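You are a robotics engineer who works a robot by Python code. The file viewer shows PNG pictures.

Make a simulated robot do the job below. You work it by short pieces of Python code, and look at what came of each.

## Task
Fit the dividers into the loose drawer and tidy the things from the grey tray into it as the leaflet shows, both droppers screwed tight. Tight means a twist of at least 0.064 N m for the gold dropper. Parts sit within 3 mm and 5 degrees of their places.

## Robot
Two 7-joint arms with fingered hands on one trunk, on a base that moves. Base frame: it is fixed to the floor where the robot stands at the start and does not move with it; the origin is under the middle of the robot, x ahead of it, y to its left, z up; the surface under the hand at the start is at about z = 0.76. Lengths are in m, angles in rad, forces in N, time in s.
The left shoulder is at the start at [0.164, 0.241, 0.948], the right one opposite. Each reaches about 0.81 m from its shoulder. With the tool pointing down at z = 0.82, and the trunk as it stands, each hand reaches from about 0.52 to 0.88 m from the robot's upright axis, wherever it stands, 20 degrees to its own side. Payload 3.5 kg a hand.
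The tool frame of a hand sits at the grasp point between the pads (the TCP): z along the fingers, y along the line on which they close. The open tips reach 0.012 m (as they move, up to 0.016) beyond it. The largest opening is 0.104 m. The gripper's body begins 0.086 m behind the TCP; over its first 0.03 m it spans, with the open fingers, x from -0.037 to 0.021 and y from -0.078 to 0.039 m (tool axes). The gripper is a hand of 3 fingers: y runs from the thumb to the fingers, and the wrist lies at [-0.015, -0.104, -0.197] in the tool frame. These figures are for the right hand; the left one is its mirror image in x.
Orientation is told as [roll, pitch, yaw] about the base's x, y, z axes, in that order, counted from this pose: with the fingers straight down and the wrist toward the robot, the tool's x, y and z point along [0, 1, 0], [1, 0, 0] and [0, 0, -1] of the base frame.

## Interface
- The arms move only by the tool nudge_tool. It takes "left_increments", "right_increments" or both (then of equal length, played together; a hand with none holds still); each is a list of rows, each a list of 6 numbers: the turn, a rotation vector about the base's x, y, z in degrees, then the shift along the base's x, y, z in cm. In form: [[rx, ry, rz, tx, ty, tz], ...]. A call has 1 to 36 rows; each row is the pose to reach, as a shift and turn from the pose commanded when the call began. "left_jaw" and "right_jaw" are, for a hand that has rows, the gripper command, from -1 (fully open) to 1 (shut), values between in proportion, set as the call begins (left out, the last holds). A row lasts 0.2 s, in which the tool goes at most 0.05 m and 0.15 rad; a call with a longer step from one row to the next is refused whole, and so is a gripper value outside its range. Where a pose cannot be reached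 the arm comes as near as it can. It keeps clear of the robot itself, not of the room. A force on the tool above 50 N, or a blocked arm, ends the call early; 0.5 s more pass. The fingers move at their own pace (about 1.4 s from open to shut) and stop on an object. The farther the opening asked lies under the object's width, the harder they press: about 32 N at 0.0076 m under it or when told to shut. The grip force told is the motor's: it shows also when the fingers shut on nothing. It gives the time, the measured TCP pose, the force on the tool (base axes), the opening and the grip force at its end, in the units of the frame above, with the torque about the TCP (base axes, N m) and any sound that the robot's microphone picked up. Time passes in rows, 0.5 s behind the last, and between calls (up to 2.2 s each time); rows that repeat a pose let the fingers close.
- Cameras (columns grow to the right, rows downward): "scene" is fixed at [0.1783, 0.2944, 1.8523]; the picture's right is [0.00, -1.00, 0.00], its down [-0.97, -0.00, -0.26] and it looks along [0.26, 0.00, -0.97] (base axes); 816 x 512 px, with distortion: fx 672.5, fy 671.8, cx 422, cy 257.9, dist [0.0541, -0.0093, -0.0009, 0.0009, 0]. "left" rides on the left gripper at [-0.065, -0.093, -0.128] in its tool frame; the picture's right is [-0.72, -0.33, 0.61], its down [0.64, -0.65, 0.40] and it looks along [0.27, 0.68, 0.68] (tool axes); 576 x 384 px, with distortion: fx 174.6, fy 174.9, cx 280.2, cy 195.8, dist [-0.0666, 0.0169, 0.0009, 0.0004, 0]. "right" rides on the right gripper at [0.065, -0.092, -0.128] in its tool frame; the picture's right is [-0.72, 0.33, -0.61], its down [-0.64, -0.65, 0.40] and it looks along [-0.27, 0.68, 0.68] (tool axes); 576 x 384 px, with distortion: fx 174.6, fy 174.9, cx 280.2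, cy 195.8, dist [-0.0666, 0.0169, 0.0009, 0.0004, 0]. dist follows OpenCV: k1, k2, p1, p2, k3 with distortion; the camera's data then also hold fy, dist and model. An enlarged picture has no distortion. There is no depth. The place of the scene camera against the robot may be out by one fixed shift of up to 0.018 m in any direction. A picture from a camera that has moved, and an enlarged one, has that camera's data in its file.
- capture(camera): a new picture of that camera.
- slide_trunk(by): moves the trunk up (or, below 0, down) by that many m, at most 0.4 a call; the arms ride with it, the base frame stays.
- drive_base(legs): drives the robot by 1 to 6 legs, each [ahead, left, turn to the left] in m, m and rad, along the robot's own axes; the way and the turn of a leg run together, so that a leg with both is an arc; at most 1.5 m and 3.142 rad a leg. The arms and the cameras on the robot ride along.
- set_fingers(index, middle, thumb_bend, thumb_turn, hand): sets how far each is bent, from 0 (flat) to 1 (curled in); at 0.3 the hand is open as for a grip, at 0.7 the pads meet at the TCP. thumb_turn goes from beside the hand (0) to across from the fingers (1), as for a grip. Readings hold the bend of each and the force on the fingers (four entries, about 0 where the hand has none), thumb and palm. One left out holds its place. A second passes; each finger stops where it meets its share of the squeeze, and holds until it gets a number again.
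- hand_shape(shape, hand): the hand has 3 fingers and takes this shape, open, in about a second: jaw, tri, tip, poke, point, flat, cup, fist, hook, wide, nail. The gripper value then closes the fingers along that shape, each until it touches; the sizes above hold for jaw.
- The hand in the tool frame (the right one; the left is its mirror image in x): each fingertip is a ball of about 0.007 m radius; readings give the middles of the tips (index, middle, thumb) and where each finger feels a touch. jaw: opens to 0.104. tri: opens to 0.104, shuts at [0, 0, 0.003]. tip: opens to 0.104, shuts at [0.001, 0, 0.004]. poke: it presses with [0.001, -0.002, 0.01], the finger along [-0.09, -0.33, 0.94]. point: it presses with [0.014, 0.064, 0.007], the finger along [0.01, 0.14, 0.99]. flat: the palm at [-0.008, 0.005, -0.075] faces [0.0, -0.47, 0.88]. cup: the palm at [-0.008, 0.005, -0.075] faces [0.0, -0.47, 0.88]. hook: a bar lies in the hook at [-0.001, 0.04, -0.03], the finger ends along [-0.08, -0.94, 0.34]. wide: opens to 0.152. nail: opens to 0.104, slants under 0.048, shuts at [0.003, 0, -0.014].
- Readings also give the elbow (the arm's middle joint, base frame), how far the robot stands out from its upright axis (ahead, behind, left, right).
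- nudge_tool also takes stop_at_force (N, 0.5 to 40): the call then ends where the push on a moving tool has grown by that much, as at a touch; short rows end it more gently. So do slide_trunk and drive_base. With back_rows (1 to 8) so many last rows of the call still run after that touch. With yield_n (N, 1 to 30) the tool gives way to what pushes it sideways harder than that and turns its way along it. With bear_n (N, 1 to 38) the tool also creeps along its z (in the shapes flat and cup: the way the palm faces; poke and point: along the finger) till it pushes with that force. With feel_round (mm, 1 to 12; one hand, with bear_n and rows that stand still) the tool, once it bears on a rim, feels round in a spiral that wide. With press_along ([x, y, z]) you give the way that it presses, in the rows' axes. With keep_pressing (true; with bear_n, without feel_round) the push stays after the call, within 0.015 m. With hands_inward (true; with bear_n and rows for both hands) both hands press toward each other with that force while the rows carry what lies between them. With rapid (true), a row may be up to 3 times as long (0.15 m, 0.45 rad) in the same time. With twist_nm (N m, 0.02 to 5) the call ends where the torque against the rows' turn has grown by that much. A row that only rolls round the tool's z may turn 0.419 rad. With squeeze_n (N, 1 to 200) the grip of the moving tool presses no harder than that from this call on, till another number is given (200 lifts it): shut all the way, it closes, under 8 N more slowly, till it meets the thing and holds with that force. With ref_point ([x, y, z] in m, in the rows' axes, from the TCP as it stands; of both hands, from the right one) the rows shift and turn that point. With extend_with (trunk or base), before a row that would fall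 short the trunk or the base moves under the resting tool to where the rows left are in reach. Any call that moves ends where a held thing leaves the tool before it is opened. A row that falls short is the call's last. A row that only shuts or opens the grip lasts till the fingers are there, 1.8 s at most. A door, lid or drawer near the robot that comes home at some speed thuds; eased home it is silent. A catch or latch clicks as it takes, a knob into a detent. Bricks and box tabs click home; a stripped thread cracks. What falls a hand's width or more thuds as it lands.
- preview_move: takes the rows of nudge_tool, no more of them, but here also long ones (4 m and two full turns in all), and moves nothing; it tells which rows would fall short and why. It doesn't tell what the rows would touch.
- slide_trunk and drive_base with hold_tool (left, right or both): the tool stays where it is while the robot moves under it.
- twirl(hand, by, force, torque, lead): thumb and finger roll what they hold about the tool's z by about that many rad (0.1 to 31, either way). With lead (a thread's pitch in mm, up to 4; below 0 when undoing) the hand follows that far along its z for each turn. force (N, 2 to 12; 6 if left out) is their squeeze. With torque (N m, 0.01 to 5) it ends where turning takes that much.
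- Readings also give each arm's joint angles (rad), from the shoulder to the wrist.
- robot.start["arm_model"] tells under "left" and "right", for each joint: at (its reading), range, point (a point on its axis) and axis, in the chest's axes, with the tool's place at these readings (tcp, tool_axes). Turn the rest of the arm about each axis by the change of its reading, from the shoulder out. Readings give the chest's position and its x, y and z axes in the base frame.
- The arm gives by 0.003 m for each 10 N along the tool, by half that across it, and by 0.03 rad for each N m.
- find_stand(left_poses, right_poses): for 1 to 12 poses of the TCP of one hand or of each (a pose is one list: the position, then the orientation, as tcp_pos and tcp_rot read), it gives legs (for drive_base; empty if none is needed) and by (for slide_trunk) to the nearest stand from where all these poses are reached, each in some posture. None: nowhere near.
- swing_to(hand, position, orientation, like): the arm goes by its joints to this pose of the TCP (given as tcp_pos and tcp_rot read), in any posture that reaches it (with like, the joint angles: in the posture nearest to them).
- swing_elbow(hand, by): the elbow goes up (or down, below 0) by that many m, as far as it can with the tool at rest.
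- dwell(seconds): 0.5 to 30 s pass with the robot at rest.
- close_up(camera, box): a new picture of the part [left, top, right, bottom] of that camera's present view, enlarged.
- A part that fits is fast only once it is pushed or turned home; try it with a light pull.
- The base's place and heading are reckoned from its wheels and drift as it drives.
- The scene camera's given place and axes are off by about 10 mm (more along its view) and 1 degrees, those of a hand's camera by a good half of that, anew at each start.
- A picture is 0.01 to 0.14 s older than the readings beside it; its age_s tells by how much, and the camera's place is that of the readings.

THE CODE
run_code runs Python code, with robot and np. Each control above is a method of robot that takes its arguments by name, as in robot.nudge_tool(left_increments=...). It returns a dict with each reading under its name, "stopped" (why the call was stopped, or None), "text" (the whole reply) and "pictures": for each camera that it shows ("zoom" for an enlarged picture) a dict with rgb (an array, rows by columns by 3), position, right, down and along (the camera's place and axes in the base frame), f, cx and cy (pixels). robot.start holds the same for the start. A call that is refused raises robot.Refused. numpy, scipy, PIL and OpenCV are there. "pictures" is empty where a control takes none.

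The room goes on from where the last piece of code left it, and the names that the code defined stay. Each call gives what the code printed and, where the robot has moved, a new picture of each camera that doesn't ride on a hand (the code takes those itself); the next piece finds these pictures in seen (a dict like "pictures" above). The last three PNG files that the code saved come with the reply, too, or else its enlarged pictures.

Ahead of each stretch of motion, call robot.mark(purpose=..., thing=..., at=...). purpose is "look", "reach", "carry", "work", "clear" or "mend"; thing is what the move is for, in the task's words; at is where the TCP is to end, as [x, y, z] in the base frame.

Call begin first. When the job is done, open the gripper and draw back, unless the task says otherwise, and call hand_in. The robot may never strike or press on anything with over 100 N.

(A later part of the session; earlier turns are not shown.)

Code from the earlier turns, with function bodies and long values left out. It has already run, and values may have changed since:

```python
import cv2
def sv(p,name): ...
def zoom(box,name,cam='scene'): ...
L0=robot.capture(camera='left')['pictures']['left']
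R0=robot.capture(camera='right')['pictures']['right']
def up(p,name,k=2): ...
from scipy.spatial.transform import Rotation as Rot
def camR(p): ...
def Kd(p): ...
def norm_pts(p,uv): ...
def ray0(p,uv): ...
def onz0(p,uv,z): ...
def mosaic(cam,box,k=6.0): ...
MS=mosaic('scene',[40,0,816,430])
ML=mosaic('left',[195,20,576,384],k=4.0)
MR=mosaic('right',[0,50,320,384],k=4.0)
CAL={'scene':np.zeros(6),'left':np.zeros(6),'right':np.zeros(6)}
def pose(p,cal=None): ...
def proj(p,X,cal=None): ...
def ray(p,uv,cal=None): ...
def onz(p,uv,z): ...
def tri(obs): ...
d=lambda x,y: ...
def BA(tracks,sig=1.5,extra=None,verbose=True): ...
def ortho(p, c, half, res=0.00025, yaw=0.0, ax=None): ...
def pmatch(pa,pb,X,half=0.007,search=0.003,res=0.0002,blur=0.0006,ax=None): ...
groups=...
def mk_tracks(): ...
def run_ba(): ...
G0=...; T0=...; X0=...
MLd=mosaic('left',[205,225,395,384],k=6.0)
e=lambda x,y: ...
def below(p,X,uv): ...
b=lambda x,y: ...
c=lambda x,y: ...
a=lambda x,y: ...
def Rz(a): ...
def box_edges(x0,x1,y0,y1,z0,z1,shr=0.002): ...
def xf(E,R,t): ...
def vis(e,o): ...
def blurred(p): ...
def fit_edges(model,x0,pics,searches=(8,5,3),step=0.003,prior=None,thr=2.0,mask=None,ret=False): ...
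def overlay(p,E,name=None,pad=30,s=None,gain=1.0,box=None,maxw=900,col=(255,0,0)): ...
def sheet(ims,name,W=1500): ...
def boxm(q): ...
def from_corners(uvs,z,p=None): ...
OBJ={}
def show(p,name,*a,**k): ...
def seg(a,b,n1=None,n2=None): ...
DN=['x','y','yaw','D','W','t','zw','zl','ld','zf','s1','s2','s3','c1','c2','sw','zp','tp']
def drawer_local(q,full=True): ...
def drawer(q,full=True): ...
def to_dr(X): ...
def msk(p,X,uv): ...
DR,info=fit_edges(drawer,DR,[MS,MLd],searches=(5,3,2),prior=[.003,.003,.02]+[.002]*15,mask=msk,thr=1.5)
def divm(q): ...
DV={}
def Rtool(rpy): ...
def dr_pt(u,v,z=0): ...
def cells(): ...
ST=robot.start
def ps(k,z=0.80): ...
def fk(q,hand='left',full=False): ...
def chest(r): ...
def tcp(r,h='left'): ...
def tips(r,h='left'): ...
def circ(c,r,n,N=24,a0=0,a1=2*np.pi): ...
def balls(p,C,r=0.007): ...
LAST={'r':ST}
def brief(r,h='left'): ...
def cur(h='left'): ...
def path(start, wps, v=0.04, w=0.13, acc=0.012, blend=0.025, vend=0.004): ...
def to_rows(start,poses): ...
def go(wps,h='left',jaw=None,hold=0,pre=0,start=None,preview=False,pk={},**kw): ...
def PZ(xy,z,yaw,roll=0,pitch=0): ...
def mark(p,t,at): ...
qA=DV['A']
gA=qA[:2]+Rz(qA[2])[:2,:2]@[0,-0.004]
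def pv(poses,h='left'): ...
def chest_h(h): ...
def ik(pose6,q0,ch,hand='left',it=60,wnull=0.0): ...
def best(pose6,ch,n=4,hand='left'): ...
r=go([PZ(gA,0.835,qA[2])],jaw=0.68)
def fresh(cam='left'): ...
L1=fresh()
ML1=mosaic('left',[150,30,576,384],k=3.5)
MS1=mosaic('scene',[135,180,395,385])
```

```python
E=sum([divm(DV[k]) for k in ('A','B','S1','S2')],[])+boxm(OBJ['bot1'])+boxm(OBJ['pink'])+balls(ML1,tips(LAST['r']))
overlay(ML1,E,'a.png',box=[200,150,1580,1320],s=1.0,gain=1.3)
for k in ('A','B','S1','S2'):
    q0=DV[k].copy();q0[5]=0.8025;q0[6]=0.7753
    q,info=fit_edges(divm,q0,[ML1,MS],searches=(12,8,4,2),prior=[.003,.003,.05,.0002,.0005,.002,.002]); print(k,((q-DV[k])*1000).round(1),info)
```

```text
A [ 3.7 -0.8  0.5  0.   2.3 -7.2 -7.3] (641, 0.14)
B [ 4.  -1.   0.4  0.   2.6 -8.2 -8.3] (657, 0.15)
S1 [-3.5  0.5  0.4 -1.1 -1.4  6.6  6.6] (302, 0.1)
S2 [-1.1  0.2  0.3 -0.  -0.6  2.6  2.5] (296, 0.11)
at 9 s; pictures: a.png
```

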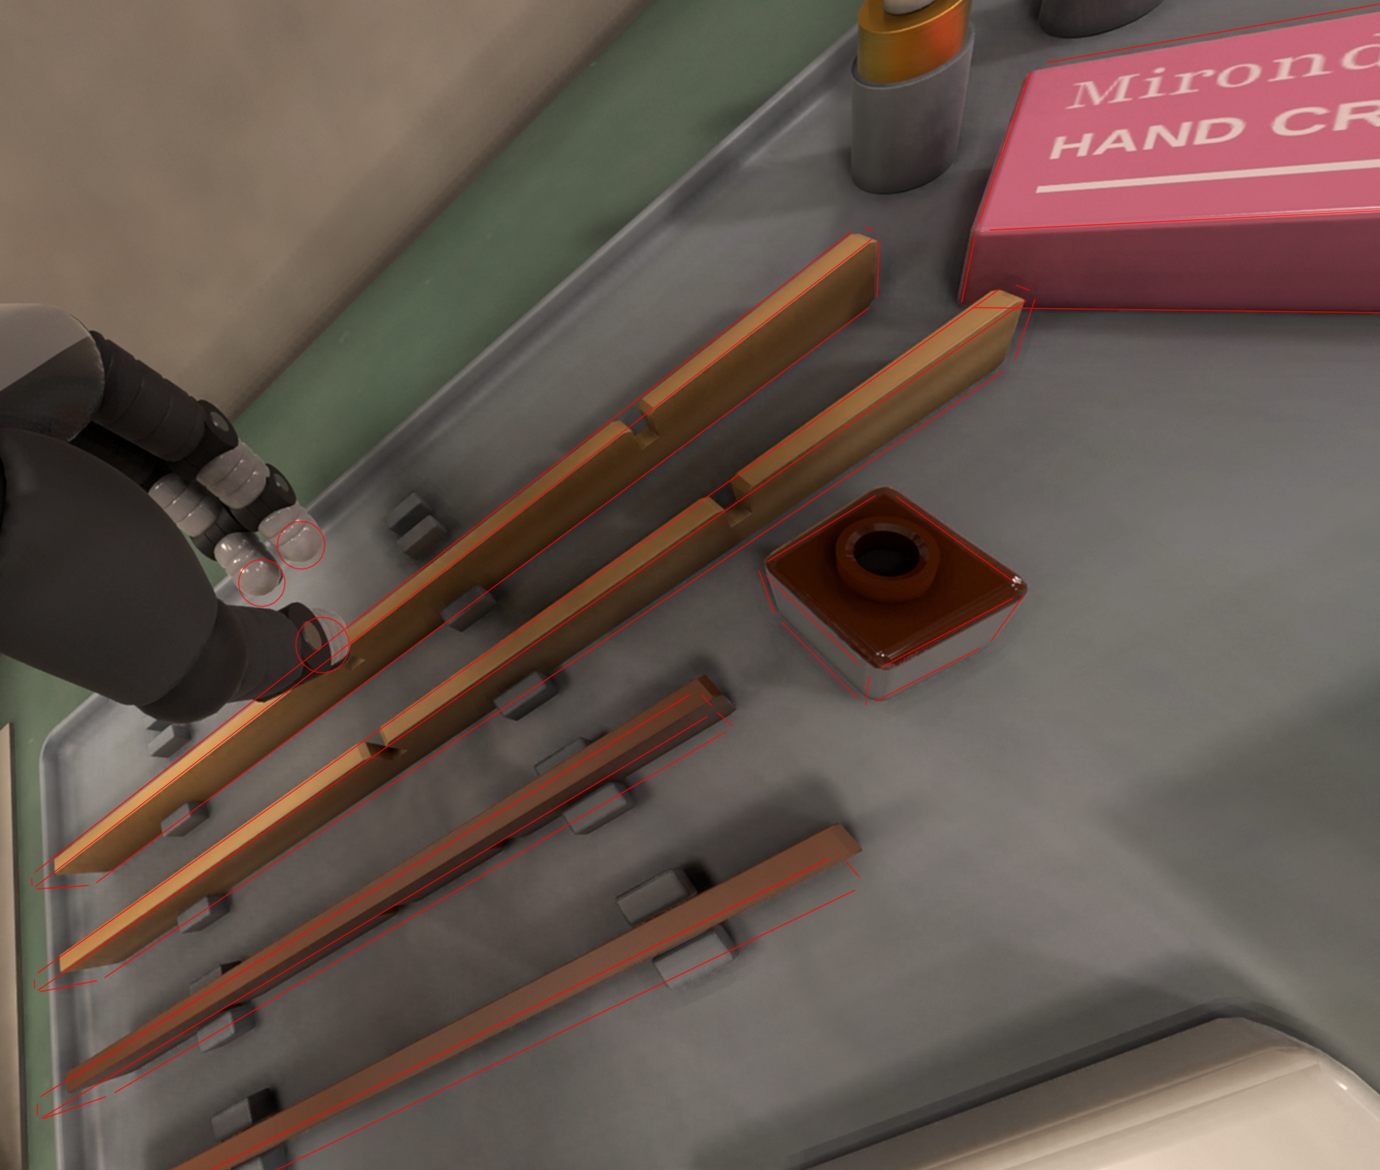

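```python
def div_local(T,L,H,notches,up):
    c=0.0015;nw=0.0058;nc=0.0018;nd=H/2
    # profile (y,z), counter-clockwise seen from +x ; left end = +y
    top=[];bot=[]
    for n in sorted(notches):
        y=L/2-n
        if up: top+=[(y+nw/2+nc,H),(y+nw/2,H-nc),(y+nw/2,H-nd),(y-nw/2,H-nd),(y-nw/2,H-nc),(y-nw/2-nc,H)]
        else: bot=[(y-nw/2-nc,0),(y-nw/2,nc),(y-nw/2,nd),(y+nw/2,nd),(y+nw/2,nc),(y+nw/2+nc,0)]+bot
    pr=[(-L/2+c,0)]+bot+[(L/2-c,0),(L/2,c),(L/2,H-c),(L/2-c,H)]+top+[(-L/2+c,H),(-L/2,H-c),(-L/2,c)]
    E=[];n=len(pr)
    for i in range(n):
        a=np.array(pr[i]);b=np.array(pr[(i+1)%n]);dd=b-a;l=np.linalg.norm(dd)
        if l<0.005: continue
        dd/=l; nn=np.array([0,dd[1],-dd[0]]); inner=abs(dd[1])>0.9 and abs(a[0])<L/2-0.002 or (abs(dd[0])>0.9 and 0.002<a[1]<H-0.002)
        for sx in(-1,1):
            n1=np.array([sx,0,0.]); E.append((np.r_[sx*T/2,a+dd*0.001],np.r_[sx*T/2,b-dd*0.001],n1,n1 if inner else nn))
    for sy in (-1,1):
        E.append((np.array([-T/2+.001,sy*L/2,H-c]),np.array([T/2-.001,sy*L/2,H-c]),np.array([0,sy,0.]),np.array([0,sy*.7,.7])))
    return E
PAR={};PRI={}
def setp(n,v,s): PAR[n]=np.array(v,float).copy(); PRI[n]=(np.array(v,float).copy(),np.ones(len(v))*np.array(s,float))
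for n in CAL: setp(n,np.zeros(6),[0.012]*6 if n=='scene' else [0.006]*3+[0.004]*3); PAR[n][:]=CAL[n]; CAL[n]=PAR[n]
setp('zt',[0.7735],0.01)
setp('dd',[0.0049,0.0272,0.3302,0.2309,0.1491,0.2633,0.0588,0.1253,0.164],0.001)
def divE(k):
    d_=PAR['dd']; return div_local(d_[0],d_[2],d_[1],d_[4:6],True) if k in 'ABC' else div_local(d_[0],d_[3],d_[1],d_[6:9],False)
MOD={}
for k in DV:
    setp('p'+k,DV[k][:3],0.01)
    MOD[k]=(['p'+k,'dd','zt'],lambda k=k:xf(divE(k),Rz(PAR['p'+k][2]),np.r_[PAR['p'+k][:2],PAR['zt'][0]]))
for k,q in OBJ.items():
    setp('p'+k,q[:3],0.01); setp('d'+k,[q[3],q[4],q[5]-0.7735],0.003)
    MOD[k]=(['p'+k,'d'+k,'zt'],lambda k=k:xf(box_edges(-PAR['d'+k][0]/2,PAR['d'+k][0]/2,-PAR['d'+k][1]/2,PAR['d'+k][1]/2,0,PAR['d'+k][2]),Rz(PAR['p'+k][2]),np.r_[PAR['p'+k][:2],PAR['zt'][0]]))
setp('DR',DR,0.005); DR=PAR['DR']
_dl=drawer_local
def drawer_local(q,full=True):
    E=_dl(q,full); x,y,yaw,D,W,t,zw,zl,ld,zf,s1,s2,s3,c1,c2,sw,zp,tp=q; m=0.004
    us=[0.004,s1-sw/2,s1+sw/2,s2-sw/2,s2+sw/2,s3-sw/2,s3+sw/2,D-0.012]
    if full:
        for i in range(0,8,2): E+=[seg([-us[i]-m,-W+ld,zl],[-us[i+1]+m,-W+ld,zl],[0,0,1],[0,0,1])]
    return E
MOD['DR']=(['DR'],lambda:drawer(PAR['DR']))
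def share_adj(name,pics,s=(0.001,0.0004)):
    setp(name,np.zeros(6),[s[0]]*3+[s[1]]*3)
    for p in pics: p['adj']=PAR[name]; p['adjn']=name
share_adj('aL0',[ML,MLd,L0]);share_adj('aR0',[MR,R0]);share_adj('aL1',[ML1,L1])
def pdeps(p): return [p['cam']]+([p['adjn']] if 'adjn' in p else [])
def find_edges(E,p,sr,step=0.003,thr=2.0,mask=None):
    o=pose(p)[1];Rc=pose(p)[0]; im=blurred(p); H,W=im.shape[:2]; idx=[];tt=[];Q=[];N=[]
    s=np.arange(-sr-1,sr+1.01,0.5);ss=s[1:-1]
    for k,e in enumerate(E):
        if not vis(e,o): continue
        a,b=e[:2]; l=np.linalg.norm(b-a); n=max(2,int(l/step)) if l>0.004 else (2 if l>0.002 else 1); t=(np.arange(n)+0.5)/n
        Pw=a+t[:,None]*(b-a); ok=((Pw-o)@Rc[2])>0.02
        if not ok.any(): continue
        uv=proj(p,Pw); ok&=(uv[:,0]>sr+8)&(uv[:,0]<W-sr-8)&(uv[:,1]>sr+8)&(uv[:,1]<H-sr-8)
        if not ok.any(): continue
        t=t[ok];Pw=Pw[ok];uv=uv[ok]
        dd=proj(p,Pw+(b-a)*1e-3)-uv; dd/=np.linalg.norm(dd,axis=1)[:,None]; nn=np.c_[-dd[:,1],dd[:,0]]
        prof=0
        for off in (-2,0,2):
            G=(uv+off*dd)[:,None,:]+s[None,:,None]*nn[:,None,:]
            prof=prof+cv2.remap(im,G[...,0].astype(np.float32),G[...,1].astype(np.float32),cv2.INTER_LINEAR)/3
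        g=np.linalg.norm(prof[:,2:]-prof[:,:-2],axis=2); j=(g**0.5*np.exp(-0.5*(ss/sr)**2)).argmax(1)
        for i in range(len(t)):
            if mask is not None and not mask(p,Pw[i],uv[i]): continue
            jj=j[i]
            while 0<jj<len(ss)-1 and g[i,jj+1]>g[i,jj]: jj+=1
            while 0<jj<len(ss)-1 and g[i,jj-1]>g[i,jj]: jj-=1
            if jj in(0,len(ss)-1) or g[i,jj]<thr: continue
            den=g[i,jj-1]-2*g[i,jj]+g[i,jj+1]; f=0 if den==0 else 0.5*(g[i,jj-1]-g[i,jj+1])/den
            idx.append(k);tt.append(t[i]);Q.append(uv[i]+nn[i]*(ss[jj]+0.5*f));N.append(nn[i])
    return np.array(idx,int),np.array(tt),np.array(Q),np.array(N)
def edge_term(k,p,sr,sig=1.0,**kw):
    deps,fn=MOD[k]; idx,tt,Q,N=find_edges(fn(),p,sr,**kw)
    if len(idx)==0: return None
    def f():
        E=fn(); A=np.array([e[0] for e in E]);B=np.array([e[1] for e in E])
        return ((proj(p,A[idx]+tt[:,None]*(B-A)[idx])-Q)*N).sum(1)/sig
    return dict(deps=deps+pdeps(p),f=f,c=max(0.7,sr/4)/sig,name=k+'@'+p.get('adjn',p['cam']),sig=sig)
def pt_term(name,p,uv,i=0,zname=None,sig=0.7):
    def f():
        X=PAR[name] if zname is None else np.r_[PAR[name],PAR[zname]]
        return (proj(p,X)[0]-uv)/sig
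    return dict(deps=[name]+([zname] if zname else [])+pdeps(p),f=f,c=3.0,name=name,sig=sig)
def solve(terms,free=None,it=5):
    terms=[t for t in terms if t]
    names=[n for n in dict.fromkeys(d_ for t in terms for d_ in t['deps']) if free is None or (n in free if not callable(free) else free(n))]
    off={};n=0
    for k in names: off[k]=n;n+=len(PAR[k])
    for _ in range(it):
        Hs=np.zeros((n,n));g=np.zeros(n)
        for t in terms:
            r0=t['f']();cols=[];J=[]
            for k in dict.fromkeys(t['deps']):
                if k not in off: continue
                for i in range(len(PAR[k])):
                    PAR[k][i]+=1e-6; J.append((t['f']()-r0)/1e-6); PAR[k][i]-=1e-6; cols.append(off[k]+i)
            if not cols: continue
            J=np.array(J).T; w=1/(1+(r0/t['c'])**2)
            Hs[np.ix_(cols,cols)]+=J.T@(J*w[:,None]); g[cols]+=J.T@(r0*w)
        for k in names:
            m,s=PRI[k]; ii=np.arange(len(m))+off[k]; Hs[ii,ii]+=1/s**2; g[ii]+=(PAR[k]-m)/s**2
        dx=-np.linalg.solve(Hs,g)
        for k in names: PAR[k]+=dx[off[k]:off[k]+len(PAR[k])]
        if np.abs(dx).max()<2e-5: break
    C=np.sqrt(np.diag(np.linalg.inv(Hs)))
    return {k:C[off[k]:off[k]+len(PAR[k])] for k in names}
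def report(terms): print('; '.join('%s n%d %.2f'%(t['name'],len(t['f']()),np.median(np.abs(t['f']()))*t['sig']) for t in terms if t))
def calrep(sd=None):
    for n in ('scene','left','right'): print(n,np.degrees(PAR[n][:3]).round(2),(PAR[n][3:]*1000).round(1),'' if not sd or n not in sd else ('sd',np.degrees(sd[n][:3]).round(2),(sd[n][3:]*1000).round(1)))
PT=[]
for i,(o,g_,X) in enumerate(zip(T0,G0,X0)):
    if g_ in('teal','drop','tab','dr'): continue
    setp('x%d'%i,X[:2],0.05); setp('z'+g_,[X[2]],0.05)
    for p,uv in o: PT.append(pt_term('x%d'%i,p,np.array(uv),zname='z'+g_,sig=0.5))
# hand-picked ends in the new picture
for j,(uvS,uvL) in enumerate([((3343.6,592.8),(1053,386)),((3361.6,692.4),(1192,441)),((3034.4,827.6),(897,828)),((3051.2,931.2),(1033,975)),((2212.4,701.6),(256,1010)),((2223.2,803.2),(261,1107)),((2234,905.2),(266,1226))]):
    setp('e%d'%j,onz(MS,uvS,0.80)[0][:2],0.05); setp('ze',[0.80],0.05)
    PT+=[pt_term('e%d'%j,MS,np.array(uvS),zname='ze',sig=1.5),pt_term('e%d'%j,ML1,np.array(uvL),zname='ze',sig=2.5)]
sd=solve(PT); calrep(sd); print(PAR['ze'],{g_:PAR['z'+g_][0].round(4) for g_ in groups}); report(PT[-14:])
```

```text
scene [0.35 0.82 0.8 ] [-10.9  -0.6  -5. ] ('sd', array([0.19, 0.17, 0.13]), array([3.7, 3.5, 4.6]))
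left [-0.2  -0.09 -0.3 ] [ 1.4 -1.3 -0.9] ('sd', array([0.17, 0.14, 0.15]), array([2.7, 2.7, 2.6]))
right [ 0.55 -0.24  0.44] [-0.8 -0.8  0.8] ('sd', array([0.16, 0.19, 0.16]), array([2.8, 2.8, 2.8]))
[0.7958] {'tissue': np.float64(0.796), 'pink': np.float64(0.8025), 'blue': np.float64(0.8059), 'green': np.float64(0.8075), 'pal': np.float64(0.7908), 'masc': np.float64(0.795), 'gloss': np.float64(0.7953), 'lips': np.float64(0.7947)}
e0 n2 0.24; e0 n2 0.50; e1 n2 0.13; e1 n2 0.31; e2 n2 0.24; e2 n2 0.34; e3 n2 0.75; e3 n2 1.36; e4 n2 0.07; e4 n2 0.43; e5 n2 0.09; e5 n2 0.38; e6 n2 0.50; e6 n2 1.22
at 9 s; pictures: none, as the robot has not moved
```

```python
PAR['zt'][0]=0.7705; PAR['dd'][1]=0.0255; PRI['dd'][1][1]=0.003
for k in ('A','B','S1','S2','C'):
    # keep the scene view of the top while lowering it
    X=np.r_[DV[k][:2],DV[k][5]]; o=pose(MS)[1]
for k,(ul,ur) in {'A':((2208,709),(3347,602)),'B':((2218,811),(3366,702)),'S1':((2228,914),(3039,837)),'S2':((2239,1018),(3056,941)),'C':((2275,1675),(3494,1554))}.items():
    a_,b_=onz(MS,[ul,ur],0.7955); rt=b_-a_; PAR['p'+k][:]=[*((a_+b_)/2)[:2],np.arctan2(rt[0],-rt[1])]
PAR['dd'][2]=0.3315;PAR['dd'][3]=0.232
DT=lambda sr:[edge_term(k,p,sr) for k in ('A','B','S1','S2') for p in (MS,MR,ML1)]+[edge_term('C',p,sr,mask=msk) for p in (MS,ML,MR)]
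for sr in (7,4,2.5):
    T_=DT(sr); sd=solve(PT+T_,it=4); calrep(); print(PAR['zt'],PAR['dd']*1000)
report(T_)
overlay(ML1,sum([MOD[k][1]() for k in ('A','B','S1','S2')],[]),'a.png',box=[200,350,1300,1320],s=1.3,gain=1.3)
overlay(MS,sum([MOD[k][1]() for k in ('A','B','S1','S2')],[]),'b.png',s=1.25,gain=1.3)
```

```text
scene [0.18 1.04 0.68] [-7.7  1.8 -6.3] 
left [-0.17 -0.07 -0.43] [ 0.1 -1.4 -1. ] 
right [ 0.69 -0.46  0.44] [-2.7 -2.3  0.7] 
[0.7705] [  4.9077  27.3528 332.211  232.8422 150.0458 264.6012  59.5753 125.9371 164.7229]
scene [0.21 1.   0.7 ] [-8.9  1.3 -6.5] 
left [-0.15 -0.11 -0.41] [-0.2 -1.2 -0.8] 
right [ 0.7  -0.44  0.45] [-2.5 -2.3  0.8] 
[0.7705] [  4.9161  27.4043 332.2912 232.7821 150.2282 264.7172  59.6224 126.1664 165.0779]
scene [0.22 1.   0.7 ] [-8.8  1.1 -6.5] 
left [-0.15 -0.1  -0.41] [-0.3 -1.1 -0.8] 
right [ 0.7  -0.44  0.45] [-2.6 -2.4  0.9] 
[0.7705] [  4.9217  27.3976 332.2476 232.7548 150.2624 264.6782  59.5956 126.233  165.1168]
A@scene n342 0.11; A@aR0 n349 0.10; A@aL1 n320 0.10; B@scene n343 0.16; B@aR0 n340 0.10; B@aL1 n328 0.09; S1@scene n249 0.09; S1@aR0 n261 0.11; S1@aL1 n249 0.23; S2@scene n251 0.12; S2@aR0 n228 0.10; S2@aL1 n115 0.58; C@scene n329 0.07; C@aL0 n342 0.15; C@aR0 n85 0.11
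at 9 s; pictures: a.png, b.png
```

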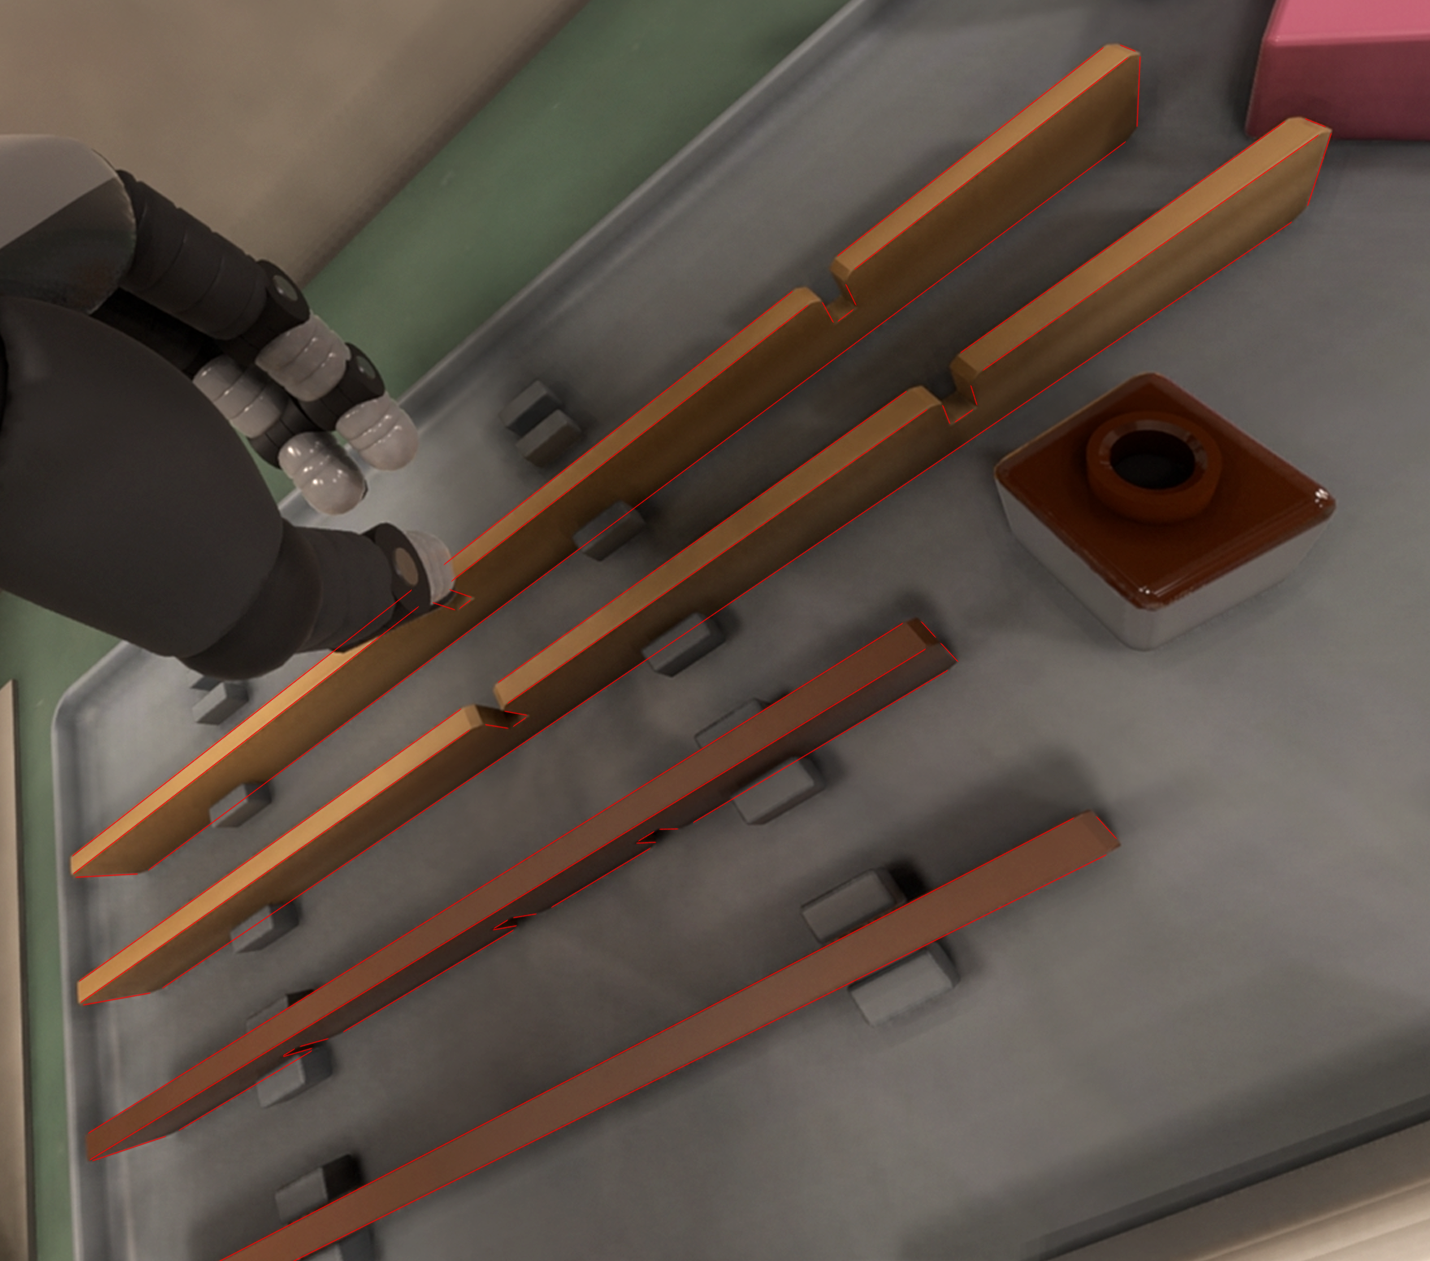

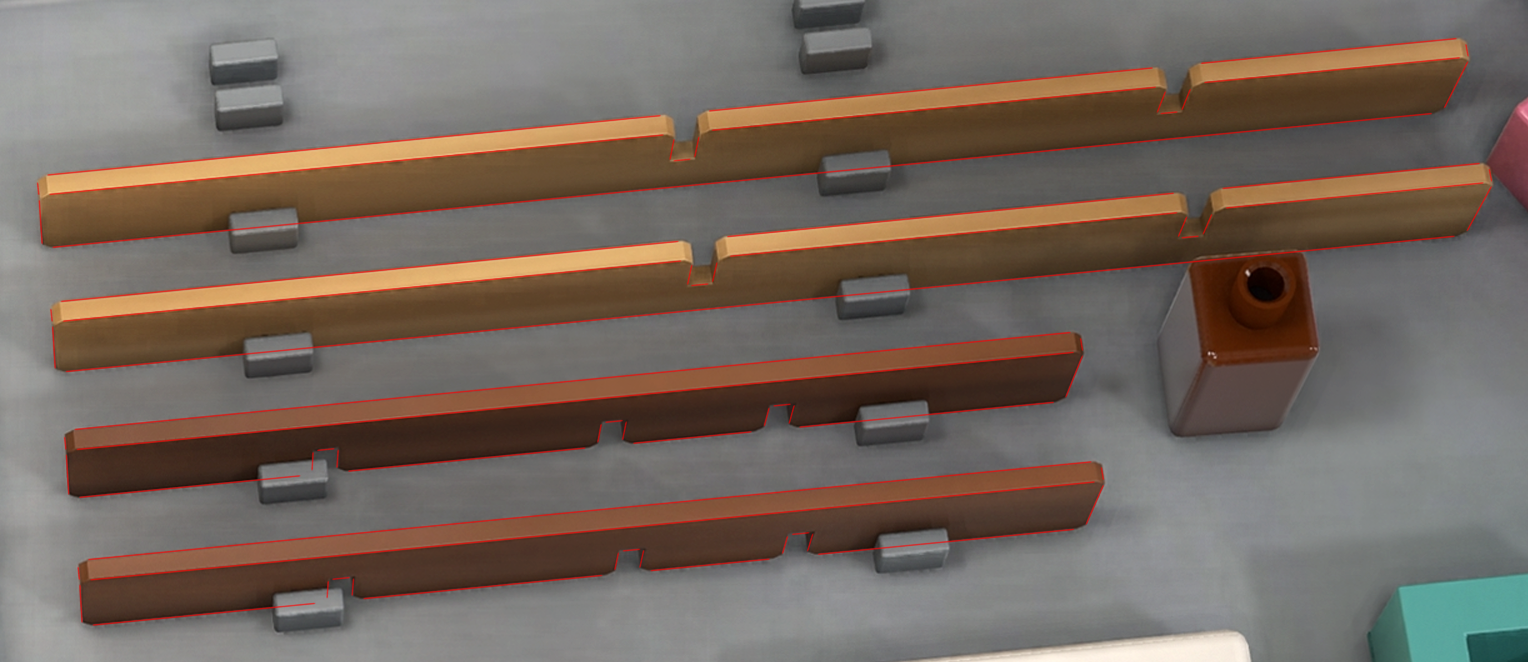

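```python
def refit_from_scene(k,zoff):  # slide a model's start along the scene ray when heights change
    pass
for sr in (7,4,2.5):
    T2=[edge_term('DR',MS1,sr,thr=1.5),edge_term('DR',MLd,sr,thr=1.5,mask=msk)]
    sd=solve(T2,free=['DR'],it=4)
BASE=PT+DT(2.5)+T2
sd=solve(BASE,it=4); calrep(sd); report(T2)
print(PAR['zt'],PAR['dd']*1000); print({n:float(round(v*1000,1)) for n,v in zip(DN,DR)},np.degrees(DR[2]))
for k in DV: print(k,PAR['p'+k][:2],np.degrees(PAR['p'+k][2]))
qA=PAR['pA']; gA=qA[:2]+Rz(qA[2])[:2,:2]@[0.0,-0.004]
ZG=PAR['zt'][0]+PAR['dd'][1]-0.005
print(gA,ZG,cur())
```

```text
scene [0.23 1.01 0.8 ] [-8.5  1.1 -7.4] ('sd', array([0.03, 0.04, 0.08]), array([2.2, 2.1, 2.2]))
left [-0.08 -0.15 -0.32] [-1.  -1.2 -1.4] ('sd', array([0.07, 0.06, 0.07]), array([1.9, 2. , 1.9]))
right [ 0.65 -0.4   0.52] [-1.9 -2.8  0.3] ('sd', array([0.08, 0.08, 0.08]), array([2.1, 2. , 2. ]))
DR@scene n1125 0.29; DR@aL0 n693 0.67
[0.7714] [  4.9218  27.4205 332.2389 232.7129 150.2405 264.6595  59.5814 126.228  165.1025]
{'x': 507.1, 'y': 761.2, 'yaw': 177.2, 'D': 231.9, 'W': 332.0, 't': 10.8, 'zw': 821.9, 'zl': 804.7, 'ld': 1.8, 'zf': 773.3, 's1': 66.2, 's2': 105.0, 's3': 171.7, 'c1': 148.7, 'c2': 263.2, 'sw': 5.9, 'zp': 830.8, 'tp': 13.1} 10.151233992857692
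A [0.724  0.1813] 6.772608714261443
B [0.6923 0.1775] 6.7757662499727305
S1 [0.6548 0.2231] 6.761988319773074
S2 [0.6232 0.2193] 6.74368651231125
C [0.4392 0.1558] 6.75829413728104
[0.7244 0.1774] 0.7938244057345915 [0.7229 0.1793 0.8345 0.001  0.002  0.118 ]
at 9 s; pictures: none, as the robot has not moved
```

```python
setp('DRp',[0.509,0.7635,np.radians(10.15),0.7735],0.01)
sh=np.array([233.6,332.9,8.6,43.0,27.3,3.9,68.2,106.9,173.4,150.4,264.6,5.8,53.0,13.2])*1.005e-3
setp('DRs',sh,0.001)
def DRv(pn='DRp'):
    x,y,yaw,zf=PAR[pn]; D,W,t,hw,hl,ld,s1,s2,s3,c1,c2,sw,hp,tp=PAR['DRs']
    return np.array([x,y,yaw,D,W,t,zf+hw,zf+hl,ld,zf,s1,s2,s3,c1,c2,sw,zf+hp,tp])
MOD['DR']=(['DRp','DRs'],lambda:drawer(DRv()))
def kp(uv,p,f):
    return dict(deps=['DRp','DRs']+pdeps(p),f=lambda:(proj(p,(lambda q:np.r_[q[:2],0]+Rz(q[2])@f(q))(DRv()))[0]-np.array(uv))/1.5,c=3,name='kp',sig=1.5)
K_=[kp((617,1287),MS,lambda q:np.array([q[5],q[5],q[6]])),kp((1894,1092),MS,lambda q:np.array([q[5],-q[4]-q[5],q[6]])),kp((43/1.1,573/1.1),MLd,lambda q:np.array([q[5],q[5],q[6]])),
    kp((560+288/1.4,1500+631/1.4),MS,lambda q:np.array([-q[12]+q[15]/2,-q[8],q[9]])),kp((265/1.1,1098/1.1),MLd,lambda q:np.array([-q[12]+q[15]/2,-q[8],q[9]]))]
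solve(PT+DT(2.5)+K_,free=lambda n:n!='DRs'); report(K_); print(PAR['DRp'])
for sr,fr in ((4,['DRp']),(3,['DRp','DRs']),(2,['DRp','DRs'])):
    T2=[edge_term('DR',MS1,sr,thr=1.5),edge_term('DR',MLd,sr,thr=1.5,mask=msk)]; solve(T2,free=fr,it=4)
for _ in range(2):
    T2=[edge_term('DR',MS1,2.5,thr=1.5),edge_term('DR',MLd,2.5,thr=1.5,mask=msk)]
    BASE=PT+DT(2.5)+T2; sd=solve(BASE,it=4)
calrep(sd); report(T2); DR=DRv()
print(PAR['zt'],PAR['dd']*1000); print({n:float(round(v*1000,1)) for n,v in zip(DN,DR)},np.degrees(DR[2]))
overlay(MS1,drawer(DR),'a.png',s=1.0)
qA=PAR['pA']; gA=qA[:2]+Rz(qA[2])[:2,:2]@[0.0,-0.004]
ZG=PAR['zt'][0]+PAR['dd'][1]-0.005
print(gA,ZG,cur())
```

```text
kp n2 0.90; kp n2 0.95; kp n2 0.83; kp n2 1.55; kp n2 1.29
[0.5099 0.7644 0.176  0.7758]
scene [0.3  0.91 0.75] [-10.6   0.3  -6.6] ('sd', array([0.03, 0.04, 0.08]), array([2.3, 2.2, 2.7]))
left [-0.1  -0.15 -0.37] [ 0.1 -0.7 -0.8] ('sd', array([0.07, 0.06, 0.07]), array([2.3, 2.2, 2.3]))
right [ 0.71 -0.35  0.52] [-2.3 -2.2  1.2] ('sd', array([0.08, 0.08, 0.08]), array([2.4, 2.2, 2.4]))
DR@scene n1296 0.28; DR@aL0 n845 0.33
[0.77] [  4.9199  27.4953 332.3678 232.8471 150.321  264.7543  59.6152 126.2925 165.1889]
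{'x': 509.5, 'y': 764.3, 'yaw': 176.4, 'D': 234.6, 'W': 334.3, 't': 8.6, 'zw': 819.3, 'zl': 804.5, 'ld': 4.2, 'zf': 776.8, 's1': 68.6, 's2': 107.5, 's3': 174.2, 'c1': 151.2, 'c2': 265.7, 'sw': 5.9, 'zp': 829.7, 'tp': 13.1} 10.10468323876846
[0.7241 0.177 ] 0.7924717558617528 [0.7229 0.1793 0.8345 0.001  0.002  0.118 ]
at 9 s; pictures: a.png
```

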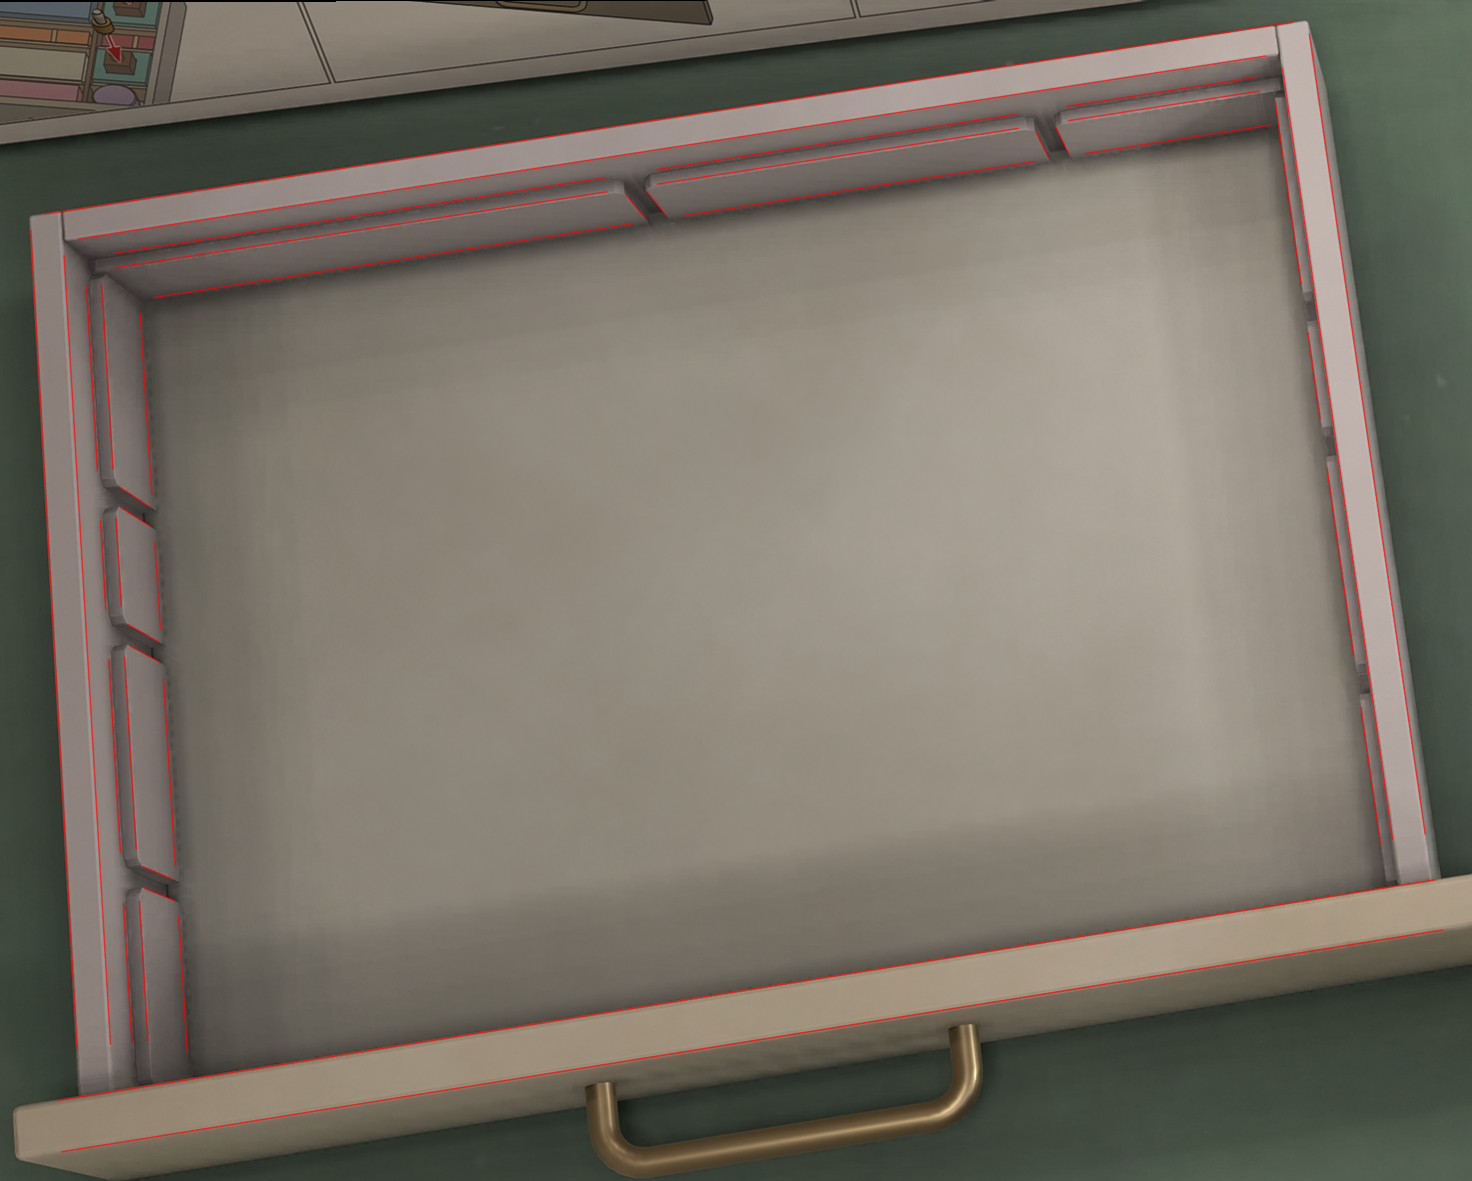

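```python
def grip(j,h='left',n=1,**kw):
    r=robot.nudge_tool(**{h+'_increments':[[0]*6]*n,h+'_jaw':float(j)},**kw); brief(r,h); print('    tips',r[h+'_fingertips']); return r
tgt=PZ(gA,ZG,qA[2])
r=go([tgt],pk=dict(v=0.012),stop_at_force=6)
L2=fresh()
if r['stopped'] is None:
    r=grip(1.0,squeeze_n=15)
print(r['text'])
ML2=mosaic('left',[190,30,520,384],k=3.5)
overlay(ML2,MOD['A'][1]()+balls(ML2,tips(r)),'a.png',box=[0,0,*ML2['rgb'].shape[1::-1]],s=1.0,gain=1.3)
```

```text
4 rows t 10.8 stop None | pos [0.7227, 0.1755, 0.7956] rot [-0.06  0.    6.76] F [0.1, 0.4, 0.3] M [0.03, -0.02, 0.01] w 0.0154 gf 0.1 ff [0.0, 0.0, 0.0, 0.1, 0.1, 0.0]
    left joints allow a turn about the tool's z of: [0.524, -0.349]
    off target mm [-1.4 -1.5  3.1] deg [-0.06  0.    0.02] q [1.271, 0.164, -1.016, 0.67, 0.546, -0.932, 0.668]
t 11.9 stop None | pos [0.7231, 0.1752, 0.7954] rot [-0.06  0.    6.76] F [0.8, 0.6, 1.8] M [0.05, 0.0, 0.02] w 0.0 gf 14.8 ff [6.0, 1.0, 0.0, 0.0, 5.5, 0.0]
    left_mean force: [0.38, 0.18, 0.64] / left_touch: [[-0.0056, 0.001, 0.0049], [0.0109, 0.001, 0.0041], [0.0003, -0.0041, 0.0032]] / right_mean force: [-0.11, -0.27, 0.0] / left joints allow a turn about the tool's z of: [0.524, -0.349]
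    tips [[-0.0066, 0.0057, 0.006], [0.0112, 0.0069, 0.0039], [0.0006, -0.0101, 0.0032]]
t: 11.9
left_tcp_pos: [0.7231, 0.1752, 0.7954]
left_tcp_rot: [-0.001, 0.0, 0.118]
left_wrist_force: [0.8, 0.6, 1.8]
left_mean force: [0.38, 0.18, 0.64]
left_moment: [0.05, 0.0, 0.02]
left_grip_width: 0.0
left_grasp_force: 14.8
left_shape: jaw
left_bend: [0.68, 0.7, 0.69, 1.0]
left_finger forces: [6.0, 1.0, 0.0, 0.0, 5.5, 0.0]
left_fingertips: [[-0.0066, 0.0057, 0.006], [0.0112, 0.0069, 0.0039], [0.0006, -0.0101, 0.0032]]
left_touch: [[-0.0056, 0.001, 0.0049], [0.0109, 0.001, 0.0041], [0.0003, -0.0041, 0.0032]]
left_joint angles: [1.271, 0.162, -1.016, 0.665, 0.548, -0.93, 0.667]
left_elbow: [0.3531, 0.2633, 1.0353]
right_tcp_pos: [0.557, -0.1063, 1.2717]
right_tcp_rot: [0.002, 0.001, 0.001]
right_wrist_force: [-0.2, -0.4, 0.9]
right_mean force: [-0.11, -0.27, 0.0]
right_moment: [0.01, 0.02, -0.02]
right_grip_width: 0.1038
right_grasp_force: 0.0
right_shape: jaw
right_bend: [0.3, 0.3, 0.3, 0.97]
right_finger forces: [0.1, 0.1, 0.0, 0.1, 0.0, 0.0]
right_fingertips: [[0.0068, 0.0577, 0.0028], [-0.0107, 0.0586, 0.0037], [0.0002, -0.0592, 0.0017]]
right_joint angles: [2.276, 0.354, -1.314, 1.283, -1.731, 1.751, -2.239]
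right_elbow: [0.3285, -0.32, 1.313]
left joints allow a turn about the tool's z of: [0.524, -0.349]
trunk travel left (down, up): [-0.255, 0.499]
robot x, y, heading: [-0.0012, -0.0005, -0.001]
stands out: [0.771, 0.24, 0.34, 0.392]
chest position: [0.0607, -0.001, 1.162]
chest axes: [[0.9862, 0.0, -0.1654], [0.0, 1.0, 0.0], [0.1654, 0.0, 0.9862]]
at 12 s; pictures: scene, a.png
```

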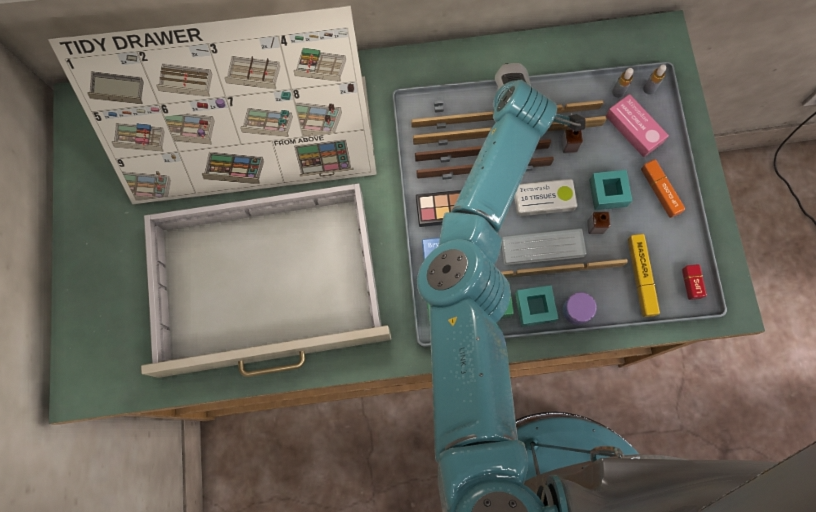

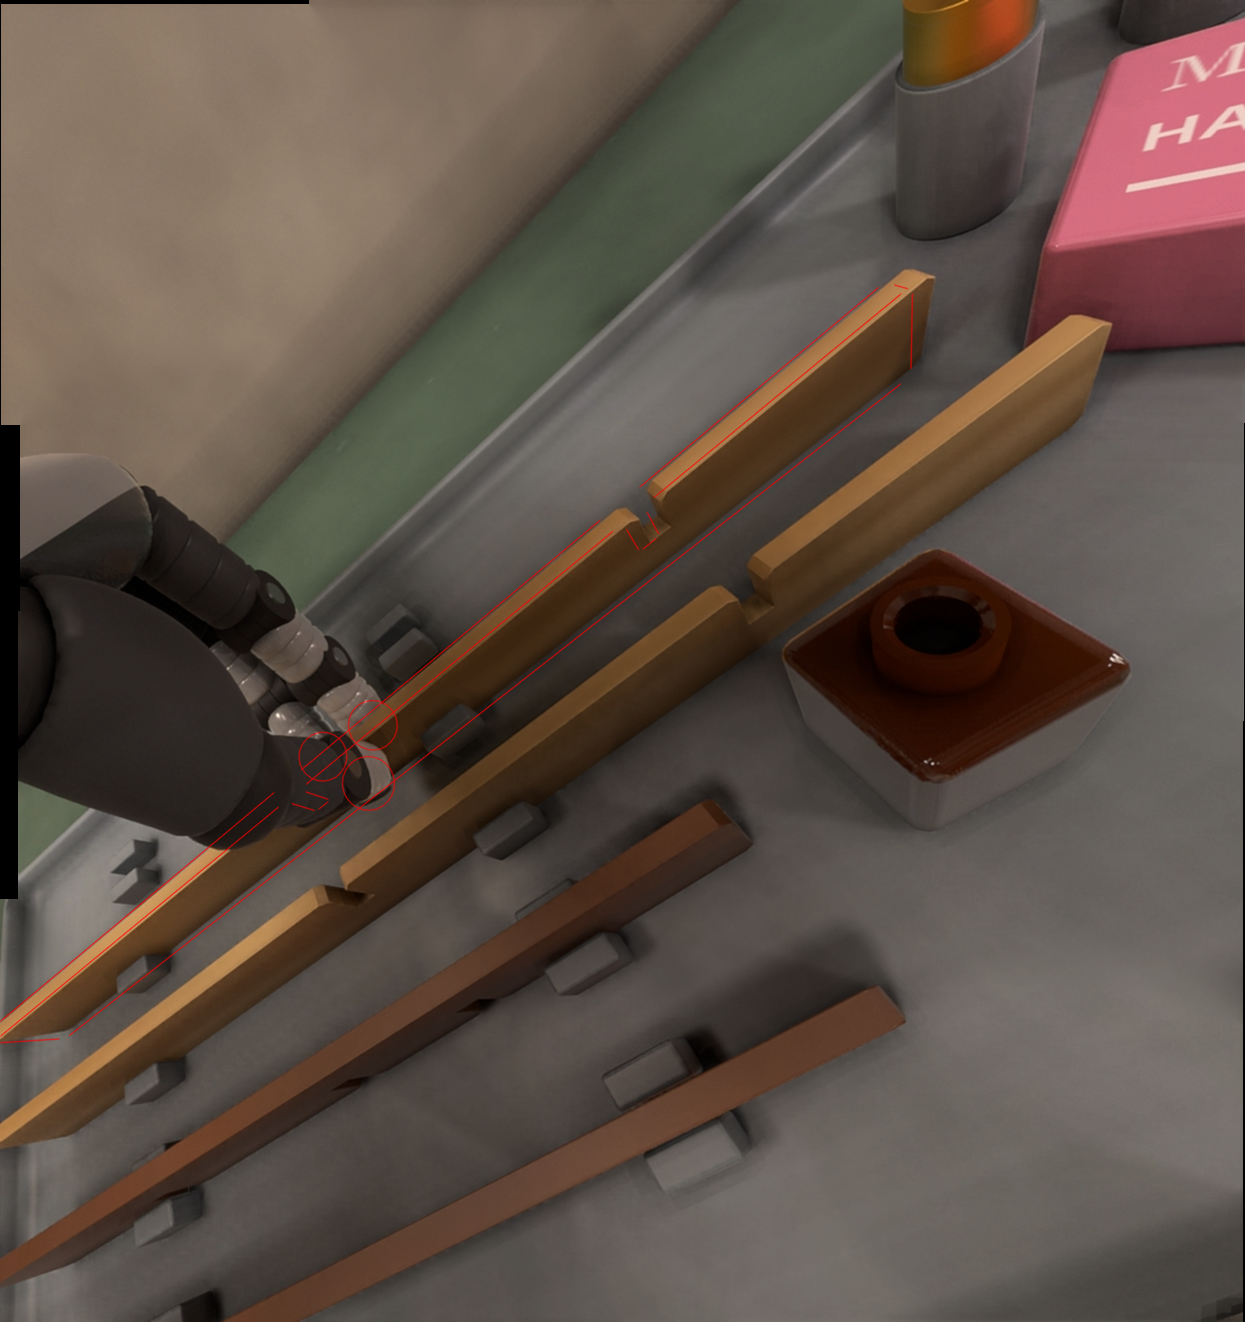

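```python
NP=[0]
def reg(*pics):
    NP[0]+=1; share_adj('a%d'%NP[0],pics); return pics[0]
reg(ML2,L2)
def free_model(name,Efn,deps,p6,sig=(0.01,0.01,0.01,0.2,0.2,0.2)):
    setp('f'+name,p6,sig)
    MOD['f'+name]=(['f'+name]+deps,lambda:xf(Efn(),Rot.from_euler('xyz',PAR['f'+name][3:]).as_matrix(),PAR['f'+name][:3]))
    return 'f'+name
def handmask(p,X,uv,rad=0.02):
    return True
# static neighbours fix this picture's place
T_=[edge_term(k,ML2,4) for k in ('B','S1','S2')]; solve(T_,free=[ML2['adjn']]); report(T_); print(PAR[ML2['adjn']]*1000)
nm=free_model('A',lambda:divE('A'),['dd'],[*PAR['pA'][:2],PAR['zt'][0]+0.002,0,-0.1,PAR['pA'][2]])
f0=lambda X,uv:dict(deps=[nm],f=lambda:(proj(ML2,PAR[nm][:3]+Rot.from_euler('xyz',PAR[nm][3:]).as_matrix()@X)[0]-uv)/2,c=5,name='k',sig=2)
T,H,L=PAR['dd'][:3]
solve([f0([T/2,-L/2+.0015,H],(912,269)),f0([-T/2,-L/2,H-.0015],(935,279)),f0([-T/2,-L/2,.0015],(923,349)),f0([-T/2,L/2-.2647,H/2],(657,532)),f0([-T/2,L/2-.0015,0],(62,1031))],free=[nm])
for sr in (6,3,2):
    T_=[edge_term(nm,ML2,sr,mask=lambda p,X,uv:not(150<uv[0]<400))]; sd=solve(T_,free=[nm])
report(T_); print(PAR[nm][:3],np.degrees(PAR[nm][3:]),sd[nm]*1000)
overlay(ML2,MOD[nm][1](),'a.png',s=1.3,gain=1.3)
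def inhand(p6,r=None):
    P,T=tcp(r or LAST['r']); return T.T@(p6[:3]-P),T.T@Rot.from_euler('xyz',p6[3:]).as_matrix()
Ro=Rot.from_euler('xyz',PAR[nm][3:]).as_matrix(); P_,T_=tcp(r)
print('tips in board frame',(tips(r)-PAR[nm][:3])@Ro); print('touch',(np.array(r['left_touch'])@T_.T+P_-PAR[nm][:3])@Ro)
```

```text
B@a1 n283 0.12; S1@a1 n187 0.29; S2@a1 n55 0.33
[-0.7676  0.695   0.9254 -0.2759  0.0474 -1.0049]
fA@a1 n224 0.09
[0.7246 0.1784 0.77  ] [-0.2098 -5.4767  6.6407] [0.1097 0.1465 0.1697 1.2167 2.0255 0.7065]
tips in board frame [[ 0.0057 -0.0096  0.0189]
 [ 0.0071  0.0082  0.0209]
 [-0.0098 -0.0025  0.0232]]
touch [[ 0.0011 -0.0087  0.0205]
 [ 0.0012  0.0078  0.0213]
 [-0.0038 -0.0028  0.0227]]
at 12 s; pictures: a.png
```

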